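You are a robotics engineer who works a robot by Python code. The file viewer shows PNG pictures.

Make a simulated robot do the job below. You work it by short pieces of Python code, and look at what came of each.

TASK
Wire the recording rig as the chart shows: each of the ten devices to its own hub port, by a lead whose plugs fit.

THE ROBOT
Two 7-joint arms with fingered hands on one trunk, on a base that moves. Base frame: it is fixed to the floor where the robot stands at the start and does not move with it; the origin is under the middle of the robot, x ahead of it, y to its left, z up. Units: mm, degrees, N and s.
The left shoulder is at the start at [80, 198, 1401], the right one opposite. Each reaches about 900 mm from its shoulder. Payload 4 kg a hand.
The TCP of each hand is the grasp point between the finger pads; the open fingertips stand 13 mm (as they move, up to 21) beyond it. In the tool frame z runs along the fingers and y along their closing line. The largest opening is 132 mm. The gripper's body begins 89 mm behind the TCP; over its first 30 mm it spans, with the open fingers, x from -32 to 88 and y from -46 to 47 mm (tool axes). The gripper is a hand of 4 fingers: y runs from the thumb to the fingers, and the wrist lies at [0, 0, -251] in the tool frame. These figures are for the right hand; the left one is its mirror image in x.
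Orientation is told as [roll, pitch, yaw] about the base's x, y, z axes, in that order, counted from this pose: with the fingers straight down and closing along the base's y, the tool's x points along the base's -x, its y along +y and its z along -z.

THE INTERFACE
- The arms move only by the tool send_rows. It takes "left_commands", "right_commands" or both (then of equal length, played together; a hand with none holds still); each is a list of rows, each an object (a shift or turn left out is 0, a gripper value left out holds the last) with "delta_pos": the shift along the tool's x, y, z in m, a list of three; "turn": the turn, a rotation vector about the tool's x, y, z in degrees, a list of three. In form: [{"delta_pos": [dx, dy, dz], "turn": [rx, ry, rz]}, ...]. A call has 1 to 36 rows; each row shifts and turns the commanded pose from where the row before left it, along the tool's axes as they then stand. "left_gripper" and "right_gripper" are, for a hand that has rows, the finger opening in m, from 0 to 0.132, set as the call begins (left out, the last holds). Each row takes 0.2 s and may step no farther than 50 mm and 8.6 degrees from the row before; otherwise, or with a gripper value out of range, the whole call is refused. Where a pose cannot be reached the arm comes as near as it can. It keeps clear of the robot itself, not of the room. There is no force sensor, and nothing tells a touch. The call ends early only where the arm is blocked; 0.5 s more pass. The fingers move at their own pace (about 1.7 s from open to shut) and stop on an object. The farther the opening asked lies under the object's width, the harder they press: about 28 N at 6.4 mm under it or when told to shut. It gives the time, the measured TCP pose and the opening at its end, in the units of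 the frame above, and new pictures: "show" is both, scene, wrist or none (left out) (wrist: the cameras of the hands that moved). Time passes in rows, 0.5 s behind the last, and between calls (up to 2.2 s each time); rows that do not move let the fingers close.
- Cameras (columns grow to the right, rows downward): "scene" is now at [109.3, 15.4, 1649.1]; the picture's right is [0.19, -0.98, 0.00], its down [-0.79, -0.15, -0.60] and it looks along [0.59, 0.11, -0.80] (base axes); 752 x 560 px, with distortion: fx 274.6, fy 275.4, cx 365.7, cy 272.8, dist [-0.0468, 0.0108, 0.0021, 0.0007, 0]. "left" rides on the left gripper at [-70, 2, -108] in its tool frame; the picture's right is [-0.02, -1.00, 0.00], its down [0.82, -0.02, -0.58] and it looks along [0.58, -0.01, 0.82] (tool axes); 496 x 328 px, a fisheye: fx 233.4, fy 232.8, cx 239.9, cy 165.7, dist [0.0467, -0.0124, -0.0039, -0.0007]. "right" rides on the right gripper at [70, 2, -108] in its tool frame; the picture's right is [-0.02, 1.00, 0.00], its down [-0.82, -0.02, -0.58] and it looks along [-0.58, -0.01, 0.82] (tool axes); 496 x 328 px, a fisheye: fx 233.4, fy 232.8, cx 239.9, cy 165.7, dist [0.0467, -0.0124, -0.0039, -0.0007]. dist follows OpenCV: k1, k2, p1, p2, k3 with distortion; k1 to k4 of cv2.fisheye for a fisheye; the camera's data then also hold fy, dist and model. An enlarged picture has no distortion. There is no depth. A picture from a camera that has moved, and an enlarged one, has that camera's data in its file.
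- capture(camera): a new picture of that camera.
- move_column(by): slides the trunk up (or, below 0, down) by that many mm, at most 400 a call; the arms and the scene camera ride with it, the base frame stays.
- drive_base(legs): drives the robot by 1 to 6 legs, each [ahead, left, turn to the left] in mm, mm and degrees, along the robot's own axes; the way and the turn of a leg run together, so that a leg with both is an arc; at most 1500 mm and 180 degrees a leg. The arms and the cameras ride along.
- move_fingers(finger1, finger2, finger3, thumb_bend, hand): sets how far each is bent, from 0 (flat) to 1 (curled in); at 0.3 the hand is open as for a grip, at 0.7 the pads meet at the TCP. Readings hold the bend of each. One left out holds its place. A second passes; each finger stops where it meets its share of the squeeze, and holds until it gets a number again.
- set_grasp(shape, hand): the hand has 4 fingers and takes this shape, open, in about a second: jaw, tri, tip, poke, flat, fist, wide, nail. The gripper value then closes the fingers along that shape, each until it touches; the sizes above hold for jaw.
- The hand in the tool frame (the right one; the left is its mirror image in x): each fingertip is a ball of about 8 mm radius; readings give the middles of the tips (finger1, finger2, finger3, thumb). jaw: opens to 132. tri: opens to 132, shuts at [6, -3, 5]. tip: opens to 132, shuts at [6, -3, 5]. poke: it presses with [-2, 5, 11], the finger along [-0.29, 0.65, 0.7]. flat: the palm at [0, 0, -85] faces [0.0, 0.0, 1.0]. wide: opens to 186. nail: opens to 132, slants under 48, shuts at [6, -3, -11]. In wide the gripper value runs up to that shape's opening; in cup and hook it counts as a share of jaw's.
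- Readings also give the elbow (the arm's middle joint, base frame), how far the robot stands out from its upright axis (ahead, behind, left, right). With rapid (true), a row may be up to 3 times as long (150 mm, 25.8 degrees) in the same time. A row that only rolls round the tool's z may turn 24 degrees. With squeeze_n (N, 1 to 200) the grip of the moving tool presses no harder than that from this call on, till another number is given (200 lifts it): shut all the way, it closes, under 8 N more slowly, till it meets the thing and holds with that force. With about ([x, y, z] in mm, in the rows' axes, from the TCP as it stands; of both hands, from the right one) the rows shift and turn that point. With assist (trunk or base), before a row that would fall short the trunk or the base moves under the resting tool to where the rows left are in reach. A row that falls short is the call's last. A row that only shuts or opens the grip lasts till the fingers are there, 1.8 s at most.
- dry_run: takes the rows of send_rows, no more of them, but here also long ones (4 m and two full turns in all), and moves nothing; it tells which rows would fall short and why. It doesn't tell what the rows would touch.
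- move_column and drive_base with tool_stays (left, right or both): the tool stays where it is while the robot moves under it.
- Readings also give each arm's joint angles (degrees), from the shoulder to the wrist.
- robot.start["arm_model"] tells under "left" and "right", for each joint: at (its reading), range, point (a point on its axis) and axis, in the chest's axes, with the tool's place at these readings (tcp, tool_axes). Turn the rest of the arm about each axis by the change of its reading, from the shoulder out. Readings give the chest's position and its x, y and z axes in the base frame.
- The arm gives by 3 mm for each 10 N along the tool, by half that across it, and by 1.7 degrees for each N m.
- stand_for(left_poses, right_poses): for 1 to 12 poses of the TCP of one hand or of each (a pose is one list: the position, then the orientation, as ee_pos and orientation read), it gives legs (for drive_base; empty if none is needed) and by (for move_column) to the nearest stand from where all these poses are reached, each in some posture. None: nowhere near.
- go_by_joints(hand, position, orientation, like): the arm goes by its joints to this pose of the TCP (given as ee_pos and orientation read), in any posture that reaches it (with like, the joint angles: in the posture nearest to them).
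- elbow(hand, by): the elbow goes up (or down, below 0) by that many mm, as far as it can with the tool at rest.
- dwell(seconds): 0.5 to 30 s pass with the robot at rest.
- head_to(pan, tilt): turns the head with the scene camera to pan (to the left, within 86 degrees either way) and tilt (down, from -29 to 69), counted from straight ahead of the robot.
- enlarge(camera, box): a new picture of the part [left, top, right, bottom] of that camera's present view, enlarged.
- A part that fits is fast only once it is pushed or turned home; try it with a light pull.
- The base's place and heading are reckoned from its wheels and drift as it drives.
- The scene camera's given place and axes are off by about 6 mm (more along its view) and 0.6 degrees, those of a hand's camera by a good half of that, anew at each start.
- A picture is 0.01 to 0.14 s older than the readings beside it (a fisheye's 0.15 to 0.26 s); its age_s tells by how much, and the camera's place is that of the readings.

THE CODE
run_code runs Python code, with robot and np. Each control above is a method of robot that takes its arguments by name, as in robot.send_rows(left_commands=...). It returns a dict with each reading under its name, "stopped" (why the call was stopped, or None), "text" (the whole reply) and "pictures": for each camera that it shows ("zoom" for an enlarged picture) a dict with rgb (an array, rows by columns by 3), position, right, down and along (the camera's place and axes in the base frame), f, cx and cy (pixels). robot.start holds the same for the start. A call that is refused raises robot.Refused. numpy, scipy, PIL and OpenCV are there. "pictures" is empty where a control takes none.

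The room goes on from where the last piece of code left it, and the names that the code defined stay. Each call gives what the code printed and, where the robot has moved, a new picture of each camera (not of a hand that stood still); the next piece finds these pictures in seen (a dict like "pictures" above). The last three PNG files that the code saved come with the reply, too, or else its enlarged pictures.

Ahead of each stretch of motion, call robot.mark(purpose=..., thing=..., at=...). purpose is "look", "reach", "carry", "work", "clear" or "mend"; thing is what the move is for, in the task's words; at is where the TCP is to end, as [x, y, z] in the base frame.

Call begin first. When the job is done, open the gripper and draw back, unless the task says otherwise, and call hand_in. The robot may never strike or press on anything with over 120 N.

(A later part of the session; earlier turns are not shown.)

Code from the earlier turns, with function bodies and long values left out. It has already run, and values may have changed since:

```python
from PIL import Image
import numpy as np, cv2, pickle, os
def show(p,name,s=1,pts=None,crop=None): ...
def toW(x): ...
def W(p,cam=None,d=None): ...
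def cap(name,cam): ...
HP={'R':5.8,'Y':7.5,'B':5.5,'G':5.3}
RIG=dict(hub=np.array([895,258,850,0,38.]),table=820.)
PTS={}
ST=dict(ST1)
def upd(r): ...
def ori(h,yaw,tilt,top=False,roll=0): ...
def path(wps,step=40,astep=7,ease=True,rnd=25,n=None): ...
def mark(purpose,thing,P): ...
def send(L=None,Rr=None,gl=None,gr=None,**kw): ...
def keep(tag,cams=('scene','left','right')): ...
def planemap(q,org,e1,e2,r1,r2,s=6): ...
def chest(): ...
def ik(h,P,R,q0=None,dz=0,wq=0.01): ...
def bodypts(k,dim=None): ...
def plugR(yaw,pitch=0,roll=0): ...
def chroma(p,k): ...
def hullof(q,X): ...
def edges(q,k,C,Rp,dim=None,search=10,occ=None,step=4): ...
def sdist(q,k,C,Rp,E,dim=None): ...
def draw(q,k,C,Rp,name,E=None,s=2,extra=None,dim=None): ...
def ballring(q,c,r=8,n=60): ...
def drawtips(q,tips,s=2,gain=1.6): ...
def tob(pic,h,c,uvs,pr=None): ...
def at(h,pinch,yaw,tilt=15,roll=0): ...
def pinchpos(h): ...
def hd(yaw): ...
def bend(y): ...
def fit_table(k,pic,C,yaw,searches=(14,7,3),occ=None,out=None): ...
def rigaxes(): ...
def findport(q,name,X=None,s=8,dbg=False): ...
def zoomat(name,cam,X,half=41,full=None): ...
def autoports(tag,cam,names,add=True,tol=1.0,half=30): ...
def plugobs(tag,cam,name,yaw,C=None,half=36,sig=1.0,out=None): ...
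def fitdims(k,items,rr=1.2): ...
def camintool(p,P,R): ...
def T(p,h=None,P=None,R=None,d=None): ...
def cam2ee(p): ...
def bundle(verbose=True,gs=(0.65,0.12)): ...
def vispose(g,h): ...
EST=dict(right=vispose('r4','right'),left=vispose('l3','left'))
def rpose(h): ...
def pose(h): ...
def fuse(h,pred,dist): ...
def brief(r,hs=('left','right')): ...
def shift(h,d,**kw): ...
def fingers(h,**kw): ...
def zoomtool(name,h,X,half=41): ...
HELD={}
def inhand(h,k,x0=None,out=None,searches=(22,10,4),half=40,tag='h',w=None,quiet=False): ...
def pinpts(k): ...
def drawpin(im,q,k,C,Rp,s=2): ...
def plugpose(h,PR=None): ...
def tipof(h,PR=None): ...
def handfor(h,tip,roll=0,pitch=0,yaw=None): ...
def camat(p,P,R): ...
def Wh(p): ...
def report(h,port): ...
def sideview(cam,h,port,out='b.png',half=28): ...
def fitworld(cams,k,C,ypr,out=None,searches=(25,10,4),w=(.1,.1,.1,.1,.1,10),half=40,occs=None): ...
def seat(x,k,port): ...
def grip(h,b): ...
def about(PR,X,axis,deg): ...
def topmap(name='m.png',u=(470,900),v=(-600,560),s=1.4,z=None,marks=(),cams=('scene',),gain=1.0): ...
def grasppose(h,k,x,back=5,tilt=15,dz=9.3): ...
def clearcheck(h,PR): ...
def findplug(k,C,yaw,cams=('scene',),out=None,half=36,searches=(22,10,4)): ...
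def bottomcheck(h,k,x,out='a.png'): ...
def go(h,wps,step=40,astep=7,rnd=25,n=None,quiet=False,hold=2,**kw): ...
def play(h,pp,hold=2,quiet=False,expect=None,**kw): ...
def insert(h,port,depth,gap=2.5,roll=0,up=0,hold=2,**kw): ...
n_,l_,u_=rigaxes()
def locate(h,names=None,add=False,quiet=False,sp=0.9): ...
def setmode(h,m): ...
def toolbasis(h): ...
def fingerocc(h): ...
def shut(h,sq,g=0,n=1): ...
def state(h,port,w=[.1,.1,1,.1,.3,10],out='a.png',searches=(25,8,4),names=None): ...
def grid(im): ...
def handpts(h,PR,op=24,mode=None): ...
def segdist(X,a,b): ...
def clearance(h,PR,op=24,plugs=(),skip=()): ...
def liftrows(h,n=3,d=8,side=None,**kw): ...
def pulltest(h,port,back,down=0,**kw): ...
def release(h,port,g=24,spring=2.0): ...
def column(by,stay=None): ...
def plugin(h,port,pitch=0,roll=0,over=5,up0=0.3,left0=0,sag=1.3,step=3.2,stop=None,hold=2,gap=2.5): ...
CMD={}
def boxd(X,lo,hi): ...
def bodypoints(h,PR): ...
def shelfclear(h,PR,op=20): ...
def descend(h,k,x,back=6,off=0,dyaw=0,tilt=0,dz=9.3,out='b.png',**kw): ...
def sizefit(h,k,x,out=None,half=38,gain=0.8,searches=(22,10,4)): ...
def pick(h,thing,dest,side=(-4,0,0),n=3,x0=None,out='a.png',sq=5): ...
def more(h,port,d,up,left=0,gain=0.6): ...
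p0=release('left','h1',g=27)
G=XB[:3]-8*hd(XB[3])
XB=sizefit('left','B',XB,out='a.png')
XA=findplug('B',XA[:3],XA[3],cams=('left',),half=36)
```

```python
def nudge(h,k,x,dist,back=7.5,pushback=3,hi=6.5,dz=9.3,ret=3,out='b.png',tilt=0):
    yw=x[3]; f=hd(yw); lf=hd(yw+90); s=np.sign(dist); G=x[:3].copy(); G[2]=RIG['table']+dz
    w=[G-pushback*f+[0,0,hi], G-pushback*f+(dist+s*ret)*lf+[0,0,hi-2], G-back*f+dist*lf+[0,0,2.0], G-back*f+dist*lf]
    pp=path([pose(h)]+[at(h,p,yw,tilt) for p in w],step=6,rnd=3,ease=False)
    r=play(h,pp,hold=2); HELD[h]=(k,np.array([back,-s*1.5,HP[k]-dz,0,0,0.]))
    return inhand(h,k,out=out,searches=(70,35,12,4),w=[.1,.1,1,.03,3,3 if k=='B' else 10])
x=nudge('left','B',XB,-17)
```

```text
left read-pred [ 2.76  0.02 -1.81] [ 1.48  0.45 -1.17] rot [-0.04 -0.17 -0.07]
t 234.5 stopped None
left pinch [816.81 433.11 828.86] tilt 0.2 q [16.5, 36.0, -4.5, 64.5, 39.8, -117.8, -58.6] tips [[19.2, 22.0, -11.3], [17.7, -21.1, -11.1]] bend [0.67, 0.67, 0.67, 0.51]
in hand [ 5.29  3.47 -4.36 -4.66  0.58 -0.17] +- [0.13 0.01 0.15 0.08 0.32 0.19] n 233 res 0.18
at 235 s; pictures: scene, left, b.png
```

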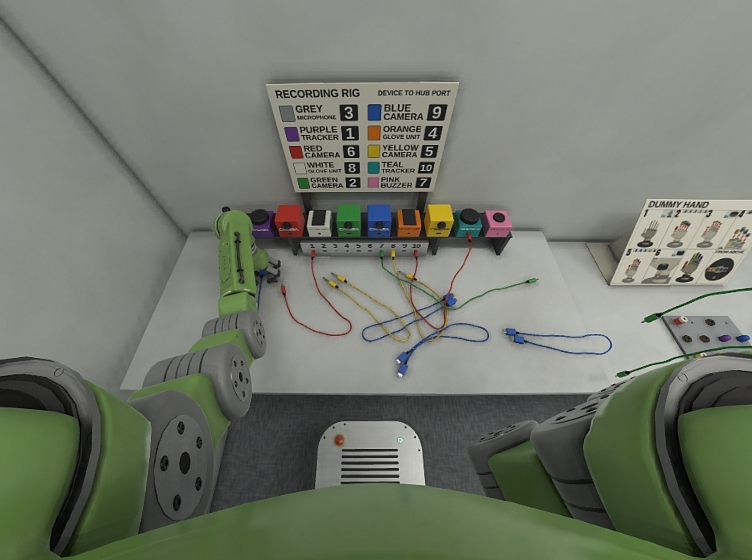

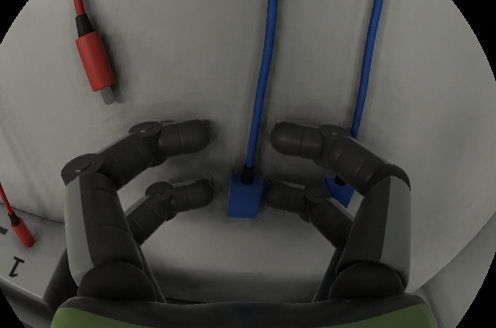

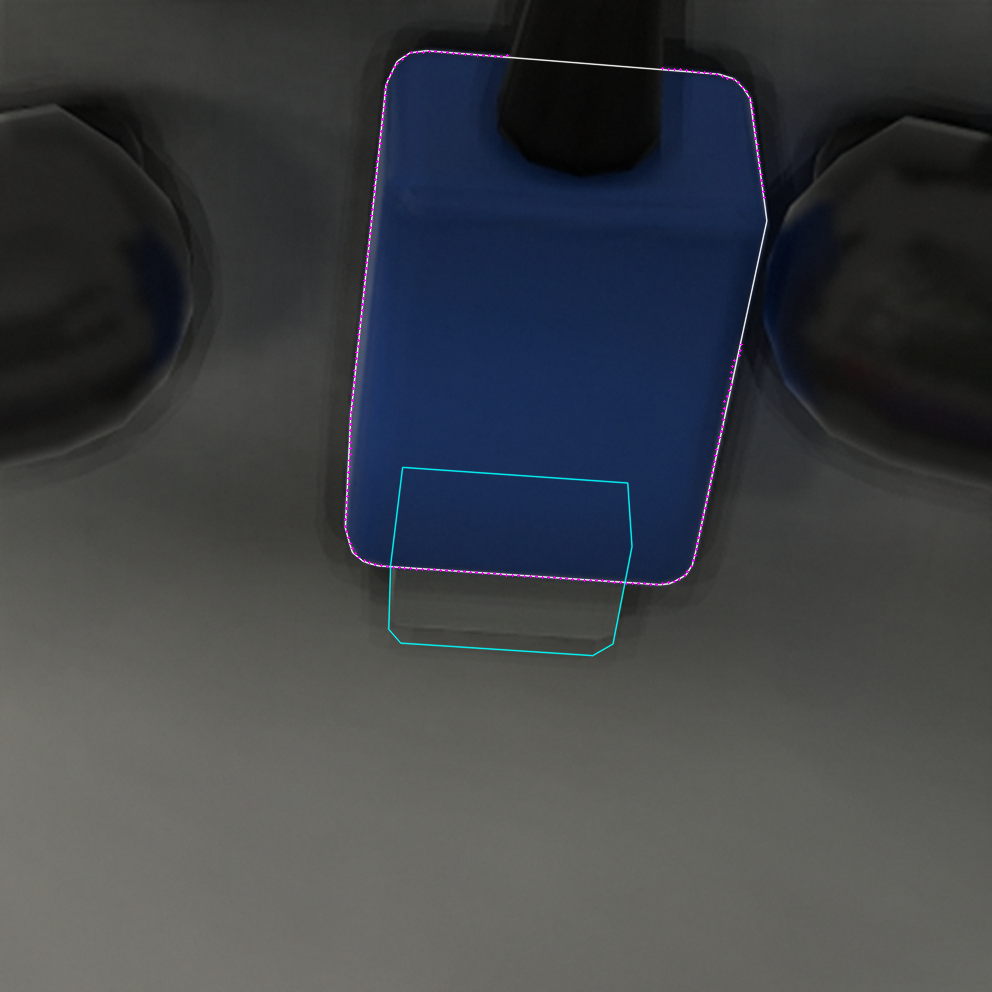

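```python
P,R=pose('left'); r=play('left',[(P,R),(P-2.4*hd(8.2),R)],hold=0,quiet=True)
HELD['left']=('B',np.array([7.7,0,-4.4,-2,0.5,0]))
x=pick('left','blue lead plug to hub port 6',PTS['h6']-45*n_,side=(0,-4,0))
```

```text
left read-pred [ 0.61 -1.45  0.39] [-0.19 -0.59 -0.26] rot [ 0.03  0.05 -0.18]
t 236.8 w 5.8 [[-17.4, 4.9, -9.0], [17.8, 15.4, -10.8], [17.7, -15.5, -11.8], [-18.3, -9.8, -10.1]]
  left read-pred [ 0.01 -1.32  0.46] [-1.39  0.27  1.55] rot [ 0.05 -0.1   0.1 ]
t 238.3 w 4.0 [[-17.7, 3.7, -10.7], [17.8, 14.3, -10.6], [18.4, -13.9, -11.8], [-17.6, -8.4, -11.4]]
in hand [ 7.98 -0.23 -3.8  -2.18  0.65 -0.53] +- [0.16 0.02 0.17 0.17 0.32 0.28] n 158 res 0.19
at 238 s; pictures: scene, left, a.png
```

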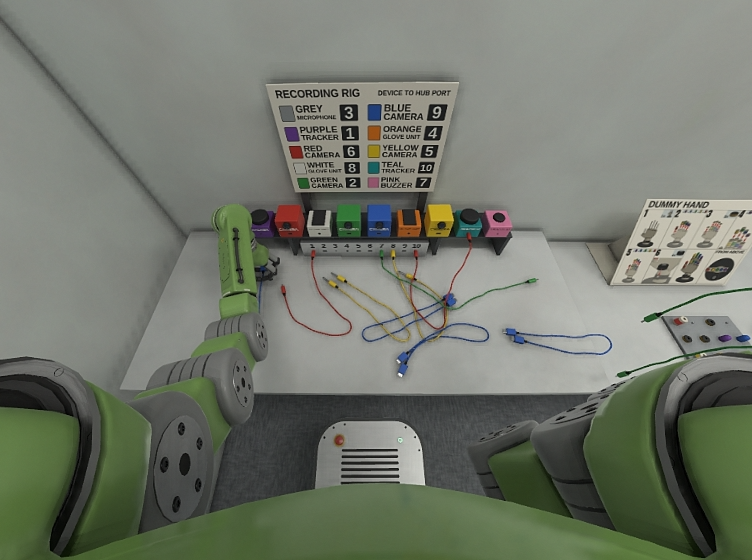

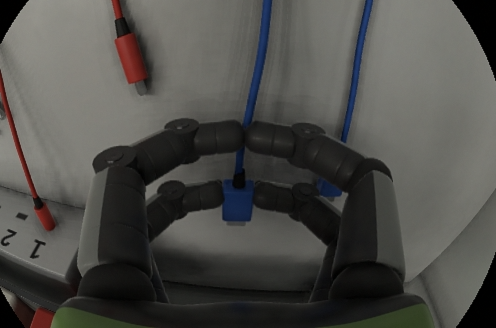

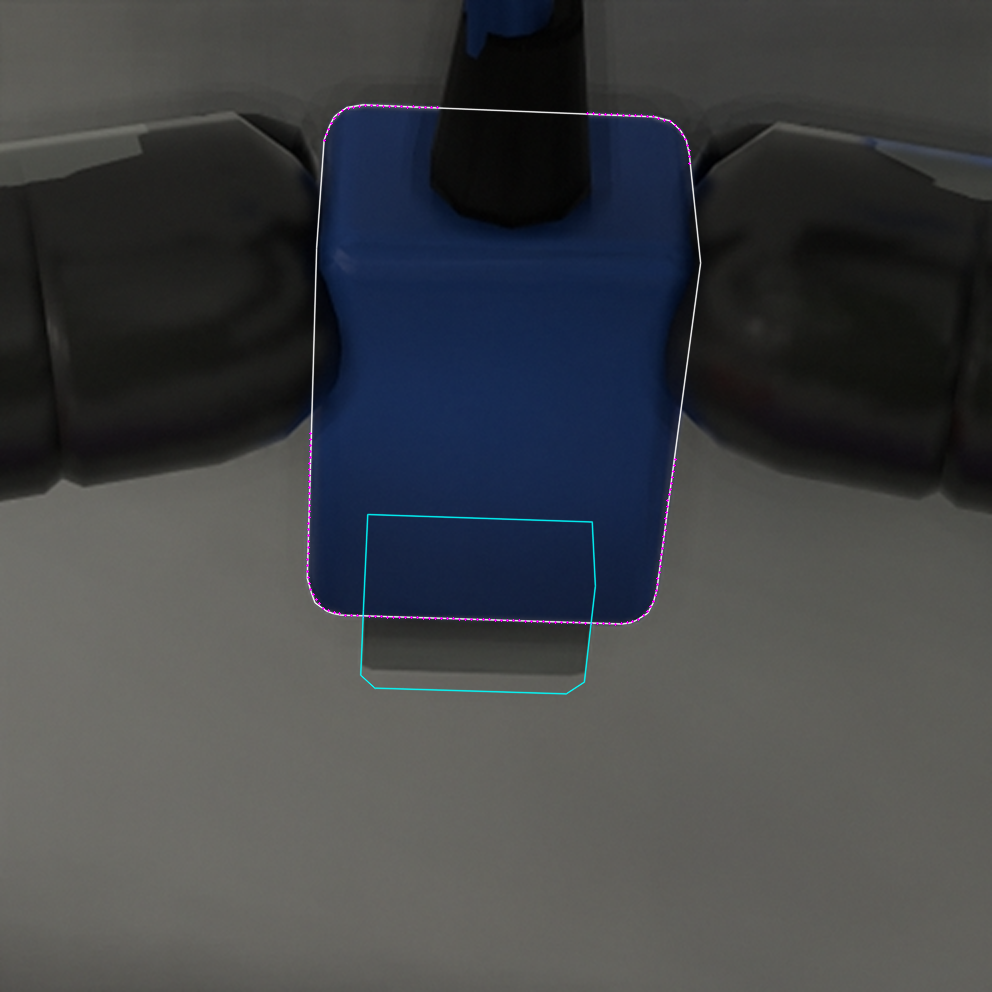

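```python
fin=handfor('left',PTS['h6']+10.5*n_,pitch=1.0); clearance('left',fin,12.6); clearance('left',fin,22); print(ik('left',*fin))
tgt=handfor('left',PTS['h6']-9*n_,pitch=1.0)
mark('carry','blue lead plug to hub port 6',tgt[0])
r=go('left',[at('left',[806,375,892],0,0),at('left',[806,170,895],-15,0),(tgt[0]+[-10,8,16],tgt[1]),tgt],step=34,rnd=30,hold=2)
e=state('left','h6',w=[.1,.1,1,.1,.3,.1])
topmap('b.png',u=(470,920),v=(-40,620),s=2.2)
```

```text
clearance {'face': 5.3, 'table': 24.6, 'h7': -1.3}
clearance {'face': 5.3, 'table': 24.6, 'h7': -3.4, 'h8': 23.3}
(array([ -20.39,   55.73,   -8.97,   39.29,   31.95, -103.75,  -35.48]), np.float64(0.007972065831969176))
  left read-pred [ 1.31 -2.36  1.5 ] [0.77 0.26 1.06] rot [-0.5   0.14 -0.06]
t 241.6 stopped None
left pinch [845.87  77.2  854.71] tilt 0.2 q [-20.9, 46.2, -2.6, 48.6, 36.6, -112.1, -31.0] tips [[17.4, 14.1, -11.9], [18.4, -13.9, -11.8]] bend [0.76, 0.72, 0.72, 0.61]
in hand [ 7.89  0.09 -3.1  -0.53  1.19 -0.12] +- [0.16 0.02 0.17 0.18 0.33 0.28] n 156 res 0.21
locate ['h2', 'h5', 'h6', 'orange'] corr [-1.11 -0.47  1.44  0.1  -0.05 -0.03] +- [0.1  0.09 0.12] max res 0.7
tip-port (in,left,up) [-9.27 -0.47  3.41] yaw 1.6 pitch 1.5 roll 0.0
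pinch [844.75  76.71 856.16] tips [[-18.5, 3.8, -9.9], [17.4, 14.1, -11.9], [18.4, -13.9, -11.8], [-17.6, -8.4, -11.4]]
at 242 s; pictures: scene, left, a.png, b.png
```

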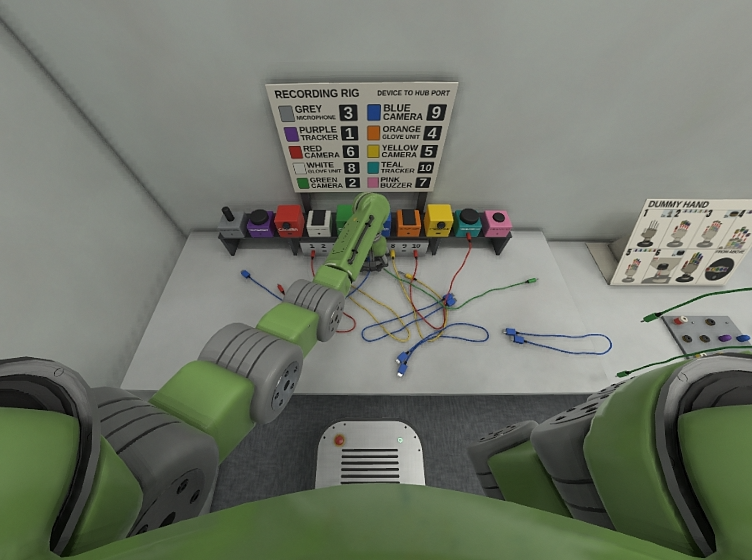

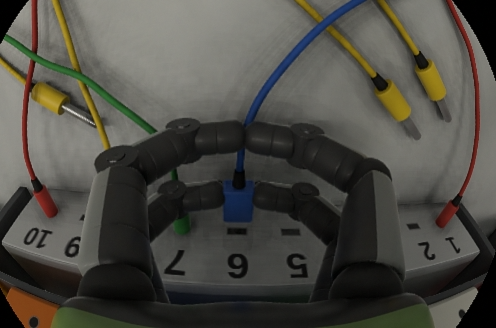

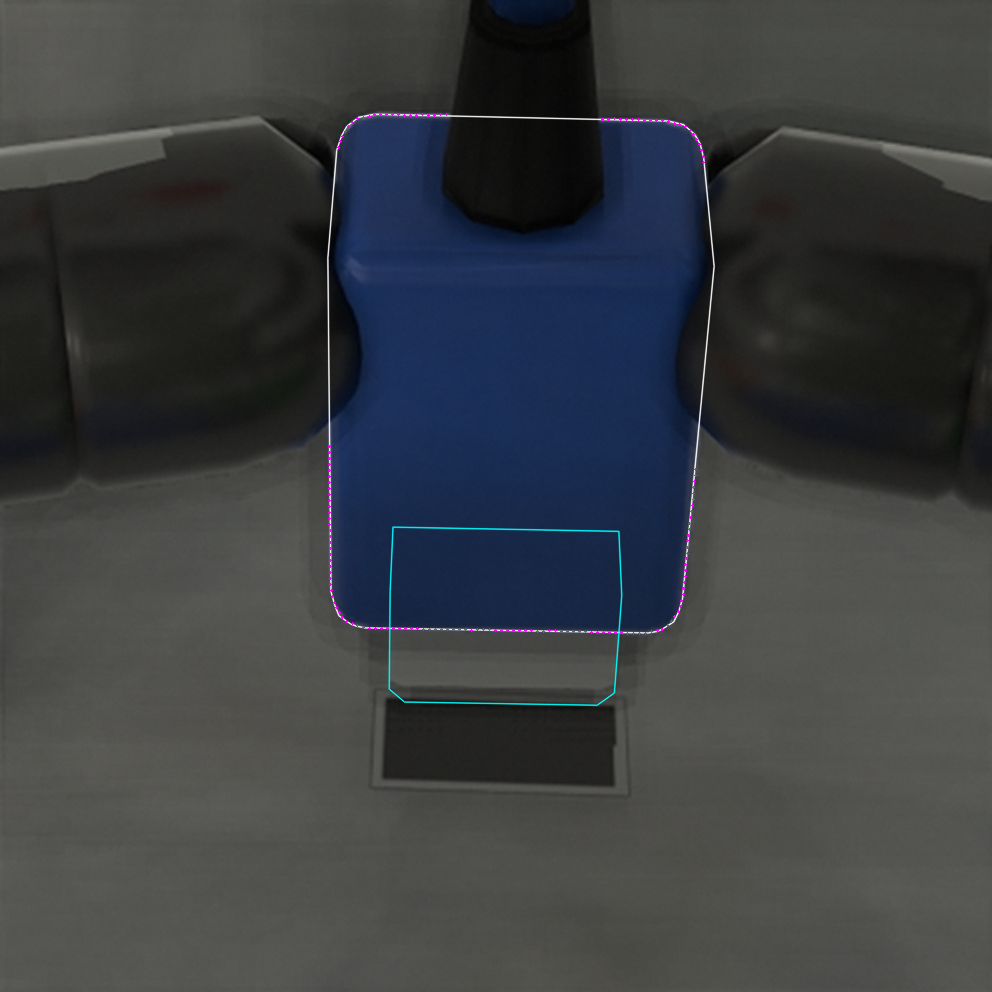

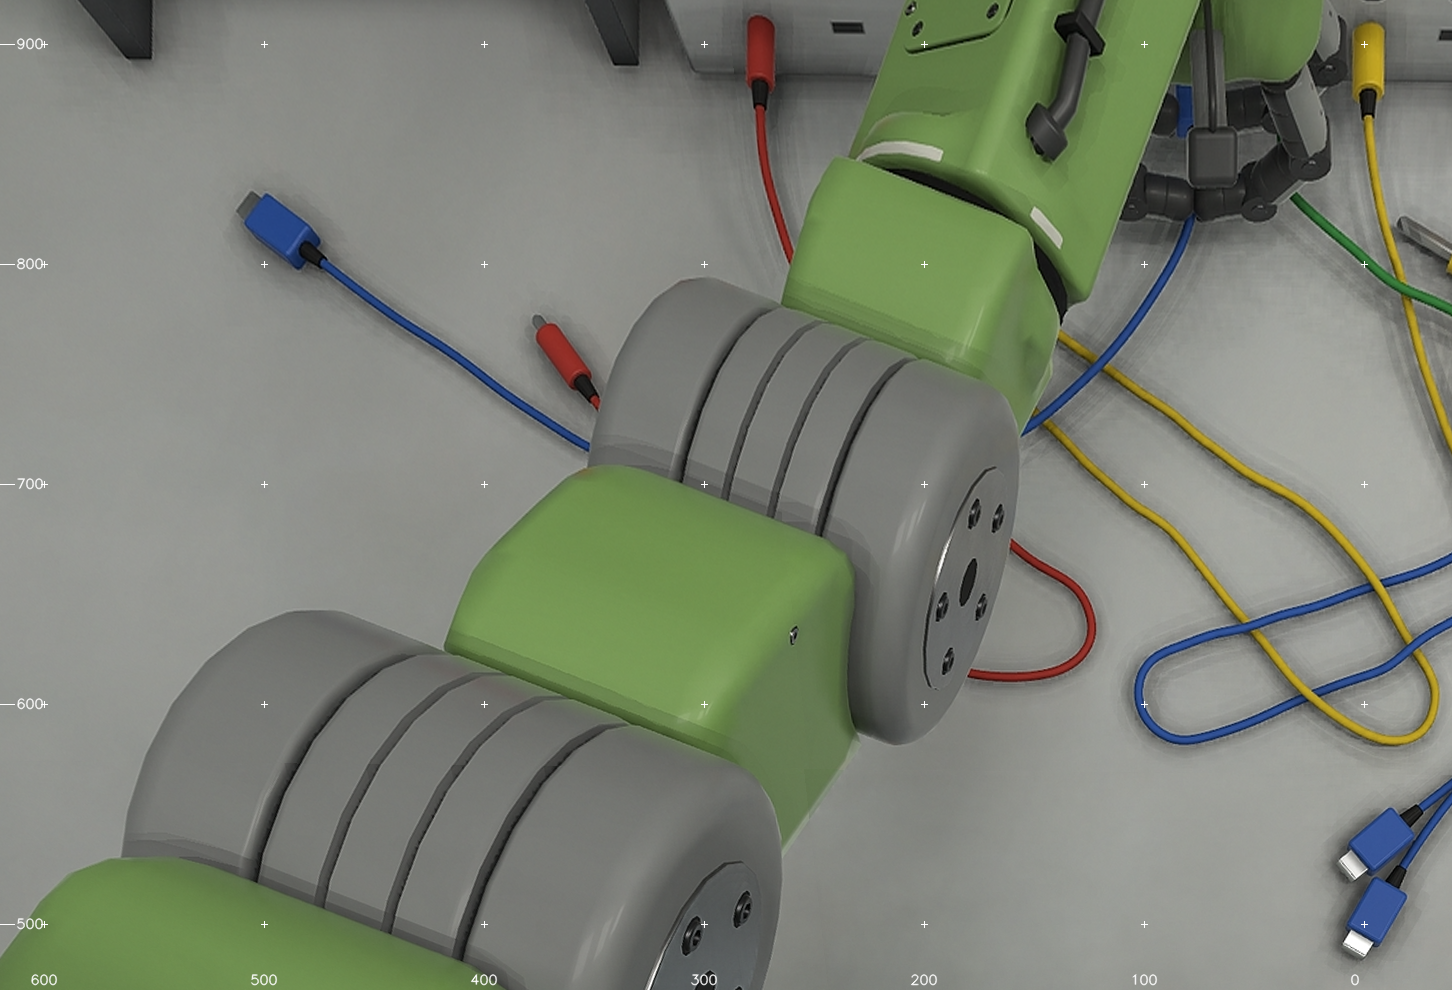

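```python
r=plugin('left','h6',pitch=1.5,roll=-2.5,up0=0.0,stop=4.0,gap=2.0)
e=state('left','h6',w=[.1,.1,1,.1,.3,.1]); print('cmd-actual',CMD['left'][0]-pose('left')[0])
```

```text
left read-pred [-1.83 -1.43  1.43] [-2.04  1.57  1.5 ] rot [-0.18 -0.19 -0.28]
t 243.1 stopped None
left pinch [857.13  77.96 853.55] tilt 2.6 q [-19.4, 48.7, -4.0, 45.5, 36.8, -107.8, -36.6] tips [[19.0, 14.7, -10.3], [18.4, -13.9, -11.8]] bend [0.76, 0.72, 0.72, 0.61]
chest [0.0004, -0.0013, 1.0]
in hand [ 7.82  0.28 -3.04 -0.49  1.37 -0.11] +- [0.16 0.02 0.17 0.17 0.33 0.28] n 160 res 0.20
locate ['h2', 'orange'] corr [-2.46  0.18  2.17  0.01 -0.02  0.  ] +- [0.12 0.25 0.11] max res 0.1
tip-port (in,left,up) [0.59 0.17 3.23] yaw -0.2 pitch 1.9 roll -2.7
pinch [854.67  78.14 855.72] tips [[-18.5, 3.8, -9.9], [19.0, 14.7, -10.3], [18.4, -13.9, -11.8], [-17.6, -8.4, -11.4]]
cmd-actual [ 3.3  -0.21 -2.8 ]
at 244 s; pictures: scene, left, a.png
```

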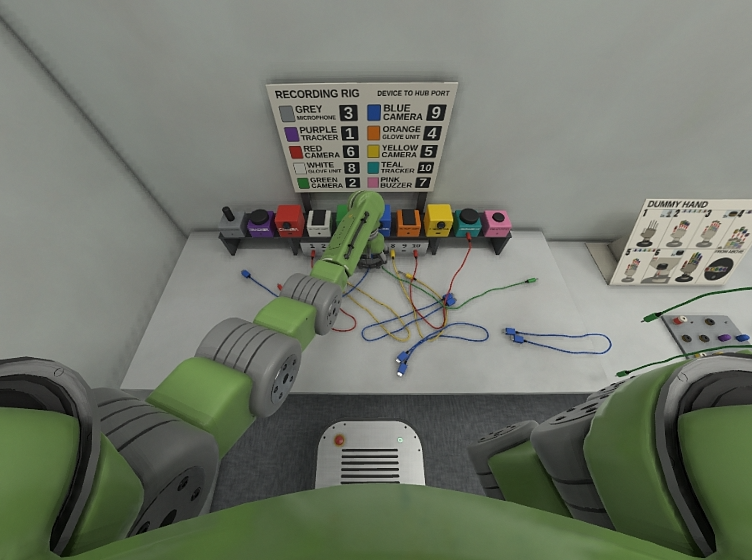

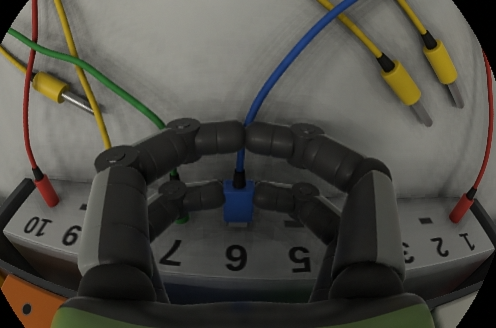

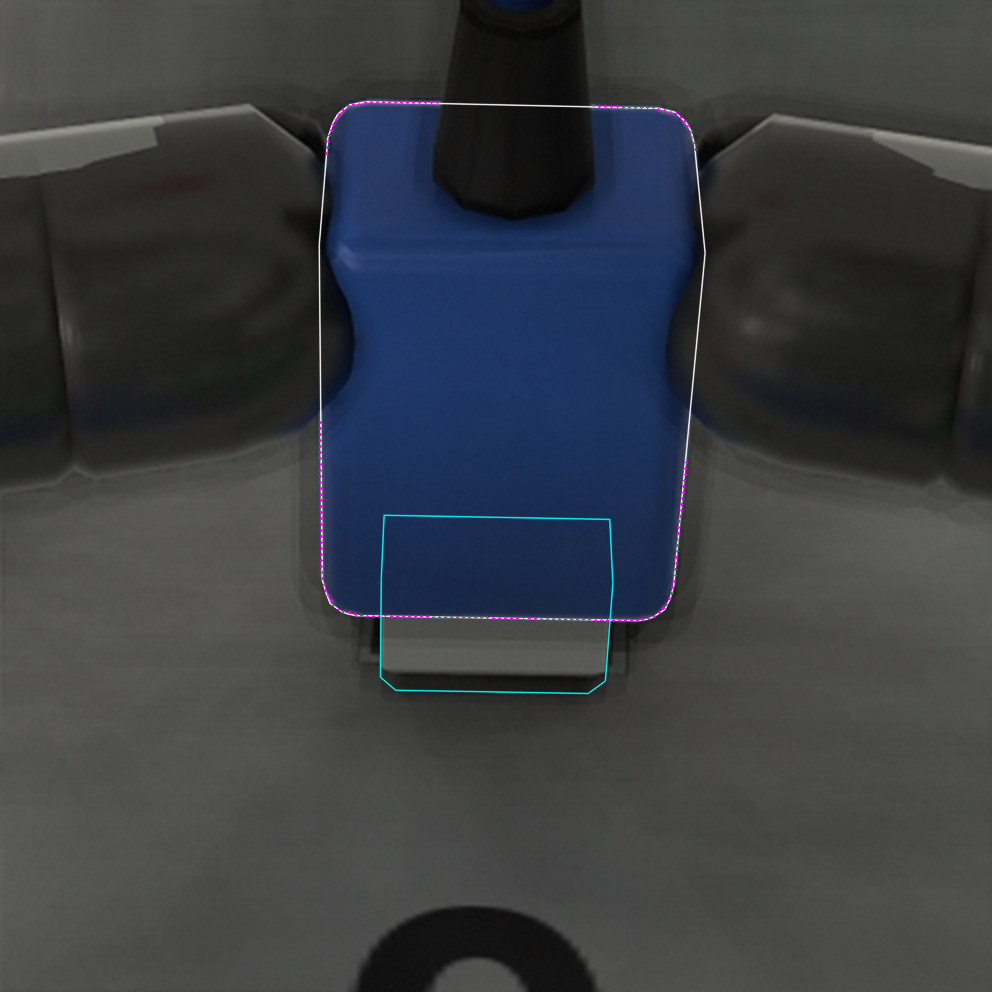

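```python
full=Wh(cap('_fleft','left'))
q=Wh(zoomat('kz2','left',PTS['h7']-22*n_+[0,4,6],40,full)); im=np.clip(q['rgb']*1.7,0,255).astype(np.uint8); q['rgb']=im
im=draw(q,'G',PTS['h7']-13.15*n_,plugR(-0.7),None); Image.fromarray(im).save('a.png')
q=W(zoomat('kz','scene',PTS['h7']-22*n_,20)); im=draw(q,'G',PTS['h7']-13.15*n_,plugR(-0.7),None); Image.fromarray(im).save('b.png')
print(ST['left_ee_pos'],toW(ST['left_ee_pos']),pose('left')[0],ST['left_bend'])
```

```text
[808.3, 234.7, 842.9] [838.23  76.16 842.9 ] [836.77  77.79 844.28] [0.76, 0.72, 0.72, 0.61]
at 244 s; pictures: a.png, b.png
```

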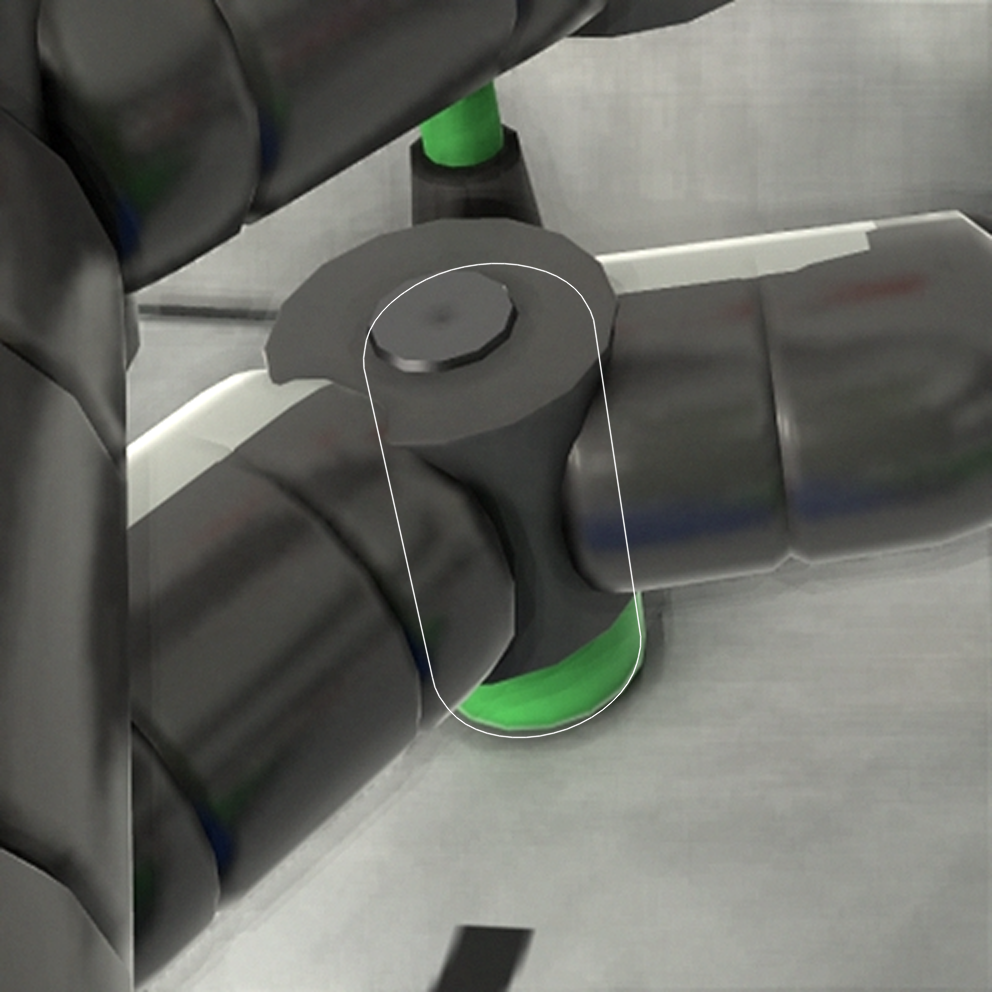

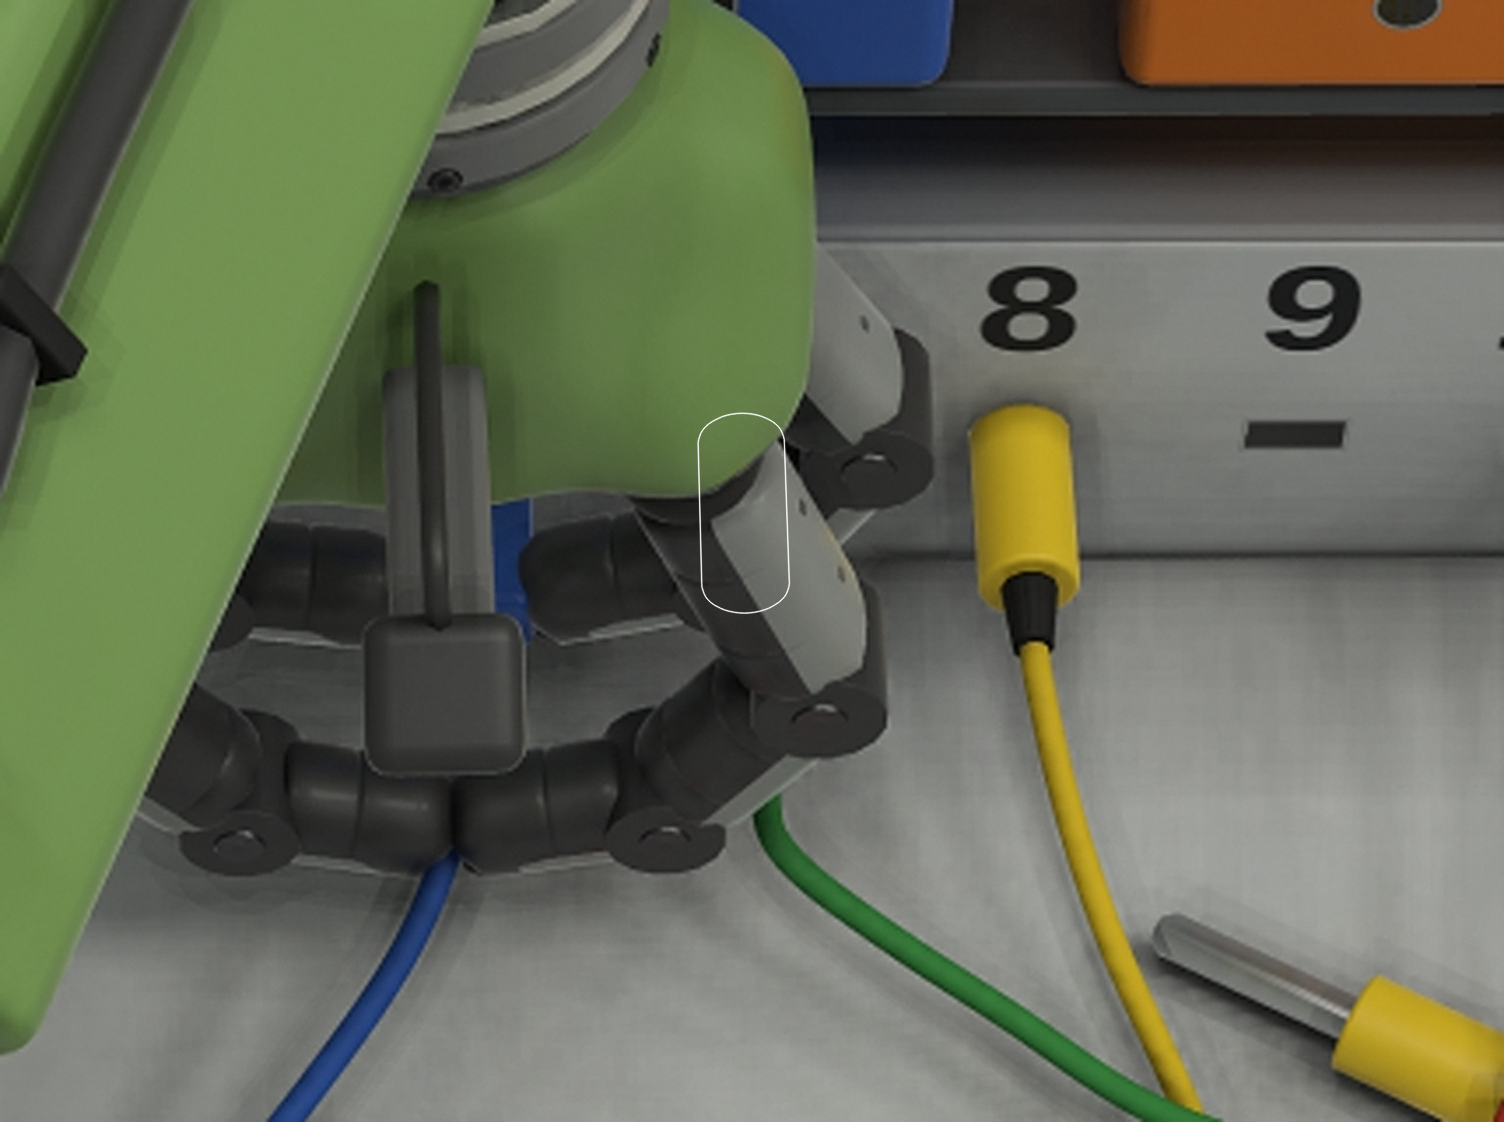

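```python
P,R=pose('left'); p0=pinchpos('left'); Cm=(CMD['left'][0]+[0,0,-0.5],CMD['left'][1]); EST['left']=Cm
S=np.array([832,104,RIG['table']+9.2])
mark('mend','blue lead plug: set down to grip anew',at('left',S,0,0)[0])
pp=[Cm,(P+[0,0,1.0],R)]+path([(P+[-2,0,3.5],R),at('left',[838,96,858],0,0),at('left',S+[0,0,6],0,0),at('left',S,0,0)],step=10,rnd=10)
r=play('left',pp,hold=1)
r=shut('left',24,g=28)
r=go('left',[at('left',S+[0,0,21],0,0)],step=11,hold=0,quiet=True)
r=fingers('left',finger1=0.62,finger2=0.61,finger3=0.61,thumb_bend=0.62)
setmode('left','jaw'); HELD.pop('left'); print(ST['left_fingertips'],ST['left_shape'],pinchpos('left'))
locate('left')
XB=findplug('B',S+[8,0,0],0,cams=('left',),half=40,out='a.png',searches=(50,22,10,4))
```

```text
left read-pred [-0.47 -0.32 -0.41] [-1.37  1.46 -1.62] rot [0.08 0.36 0.  ]
t 246.5 stopped None
left pinch [831.64 104.25 828.92] tilt 0.4 q [-18.7, 40.6, -1.7, 52.5, 36.6, -111.9, -34.8] tips [[18.5, 13.8, -11.8], [18.4, -13.9, -11.8]] bend [0.76, 0.72, 0.72, 0.61]
t 247.7 w 28.0 [[-18.7, 22.6, -11.4], [18.1, 22.2, -11.1], [17.9, -22.2, -9.2], [-17.9, -22.1, -9.6]]
  left read-pred [-0.51 -0.52  0.09] [ 0.54  1.65 -0.31] rot [ 0.11 -0.08  0.06]
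t 250.1 stopped None
left pinch [831.99 104.26 850.48] tilt 0.1 q [-18.7, 38.9, 1.0, 55.7, 39.3, -117.3, -31.8] tips [[17.4, 15.6, -1.3], [17.7, -15.3, -1.4]] bend [0.7, 0.68, 0.69, 0.63]
[[-17.5, 12.9, -0.7], [17.4, 15.6, -1.3], [17.7, -15.3, -1.4], [-18.0, -12.1, -3.1]] fingers [832.01 104.29 834.18]
locate ['h4', 'h5', 'h6', 'h9'] corr [-0.25  0.11  0.63  0.04 -0.01 -0.04] +- [0.15 0.1  0.15] max res 0.2
plug [840.23 103.96 826.01  -6.99   0.    -0.  ] n [159] res 0.40
at 250 s; pictures: scene, left, a.png
```

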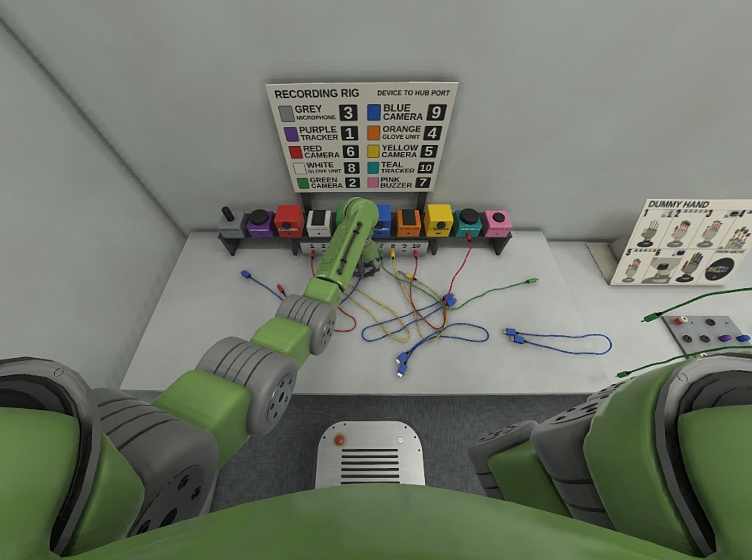

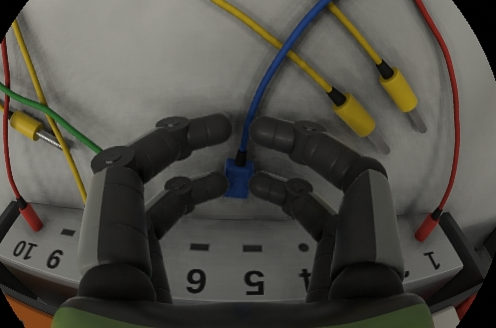

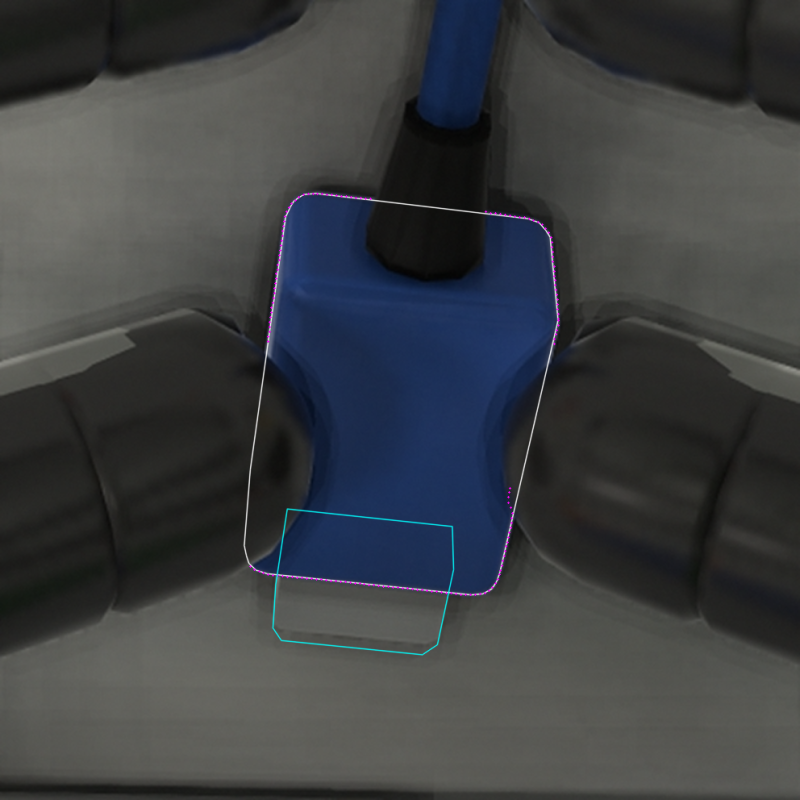

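```python
r=robot.capture(camera='left'); print(r['text'][:1500]); show(r['pictures']['left'],'a.png',s=2)
```

```text
taken
at 250 s; pictures: a.png
```

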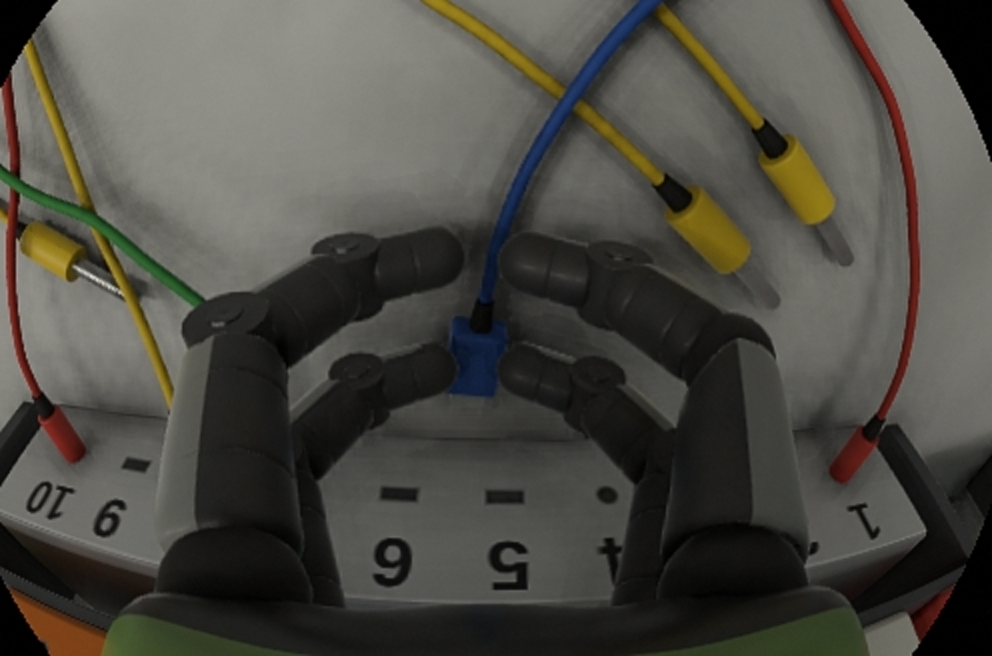

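```python
r=fingers('left',finger1=0.60,finger2=0.59,finger3=0.59,thumb_bend=0.60); print(r['text'][:1200])
```

```text
t 251.1 stopped None
left pinch [831.76 104.39 834.82] tilt 0.2 q [-18.7, 38.9, 1.0, 55.7, 39.3, -117.3, -31.8] tips [[17.9, 26.0, 5.2], [17.7, -26.0, 4.9]] bend [0.61, 0.59, 0.59, 0.6]
time: 251.1
left_ee_pos: [778.8, 256.7, 839.2]
left_orientation: [-0.1, 0.0, -168.9]
left_grip_width: 33.4
left_shape: fingers
left_bend: [0.61, 0.59, 0.59, 0.6]
left_fingertips: [[-18.1, 24.0, 4.8], [17.9, 26.0, 5.2], [17.7, -26.0, 4.9], [-18.7, -24.9, 5.3]]
left_joint angles: [-18.7, 38.9, 1.0, 55.7, 39.3, -117.3, -31.8]
left_elbow: [472.4, 298.7, 1098.3]
right_ee_pos: [589.0, -433.1, 1235.4]
right_orientation: [-32.1, 0.1, 53.0]
right_grip_width: 0.0
right_shape: nail
right_bend: [0.75, 0.75, 0.74, 0.62]
right_fingertips: [[18.1, 5.7, -9.2], [-17.9, 6.2, -9.2], [-17.8, -6.9, -8.8], [18.8, -8.0, -8.6]]
right_joint angles: [71.0, -4.9, 96.5, 56.9, 86.4, -162.5, -120.5]
right_elbow: [385.1, -186.8, 1207.8]
trunk travel left (down, up): [-743.0, 97.0]
robot x, y, heading: [195.1, 122.5, 10.8]
stands out: [661.0, 275.0, 282.0, 666.0]
chest position: [196.9, 122.7, 1334.1]
chest axes: [[0.9819, 0.1891, -0.0021], [-0.1891, 0.982, 0.0015], [0.0024, -0.0011, 1.0]]
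head pan, tilt: [0.0, 56.1]
at 251 s; pictures: scene, left
```

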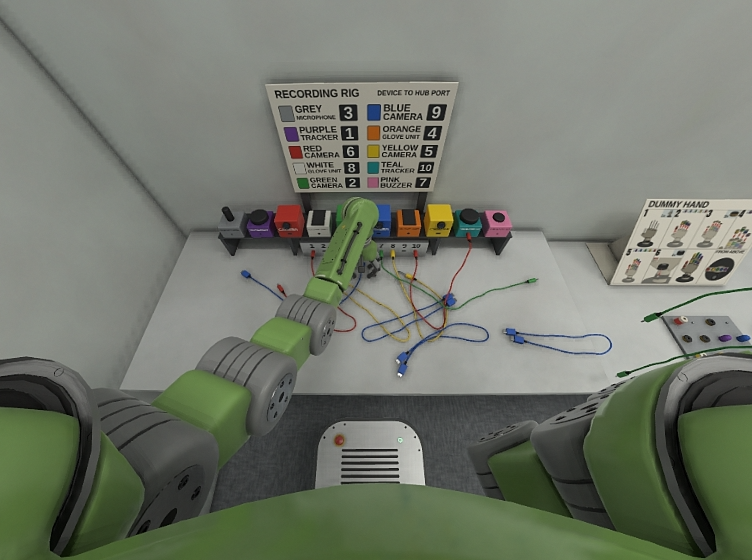

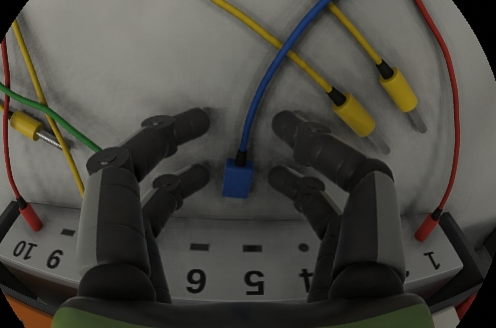

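```python
def toolbasis(h): return ori(h,0,0).T
XB=findplug('B',XB[:3],XB[3],cams=('left',),half=40)
G=XB[:3]-7.5*hd(XB[3]); G[2]=RIG['table']+9.7
mark('reach','blue lead plug',at('left',G,XB[3],0)[0])
r=go('left',[at('left',G,XB[3]+1,0)],step=4,astep=3,hold=1)
x=bottomcheck('left','B',XB,out='b.png')
r=fingers('left',finger2=0.682,finger3=0.682)
mark('carry','blue lead plug to hub port 6',PTS['h6']-45*n_)
r=play('left',liftrows('left',3,8,side=(-1,-4,0)),hold=2)
x=inhand('left','B',np.array([x[0],0,x[2],x[3]/2,0,0]),out='a.png',w=[.1,.1,1,.1,.3,.1],searches=(30,10,4))
```

```text
plug [840.24 103.96 826.01  -7.12   0.    -0.  ] n [235] res 0.29
  left read-pred [-0.3   1.34 -0.91] [ 0.4   1.45 -0.99] rot [ 0.   -0.32  0.06]
t 252.6 stopped None
left pinch [832.85 105.51 829.7 ] tilt 0.3 q [-18.3, 38.9, 0.5, 55.6, 38.6, -116.0, -39.0] tips [[17.9, 26.0, 5.2], [17.7, -26.0, 4.9]] bend [0.61, 0.59, 0.59, 0.6]
expected [ 7.49 -0.76 -3.73]
in hand [ 6.97 -1.05 -3.94 -0.9  -1.15 -0.07] +- [0.08 0.01 0.1  0.07 0.25 0.14] n 239 res 0.11
t 253.9 stopped None
left pinch [832.85 105.51 829.7 ] tilt 0.3 q [-18.2, 38.7, 0.7, 56.0, 38.9, -116.1, -39.0] tips [[18.0, 17.8, 7.6], [18.2, -12.6, 6.8]] bend [0.6, 0.64, 0.67, 0.6]
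  left read-pred [ 1.56  2.34 -1.7 ] [ 1.31  3.28 -1.91] rot [-0.05 -0.07  0.04]
t 255.1 stopped None
left pinch [832.22 100.19 852.01] tilt 0.4 q [-19.0, 37.6, 3.4, 58.0, 42.1, -122.0, -34.9] tips [[18.7, 18.7, 10.2], [17.7, -11.8, 3.4]] bend [0.6, 0.62, 0.69, 0.6]
in hand [ 6.91 -3.3  -6.12 -0.97  0.63 18.26] +- [0.16 0.02 0.21 0.12 0.4  0.29] n 153 res 0.15
at 255 s; pictures: scene, left, b.png, a.png
```

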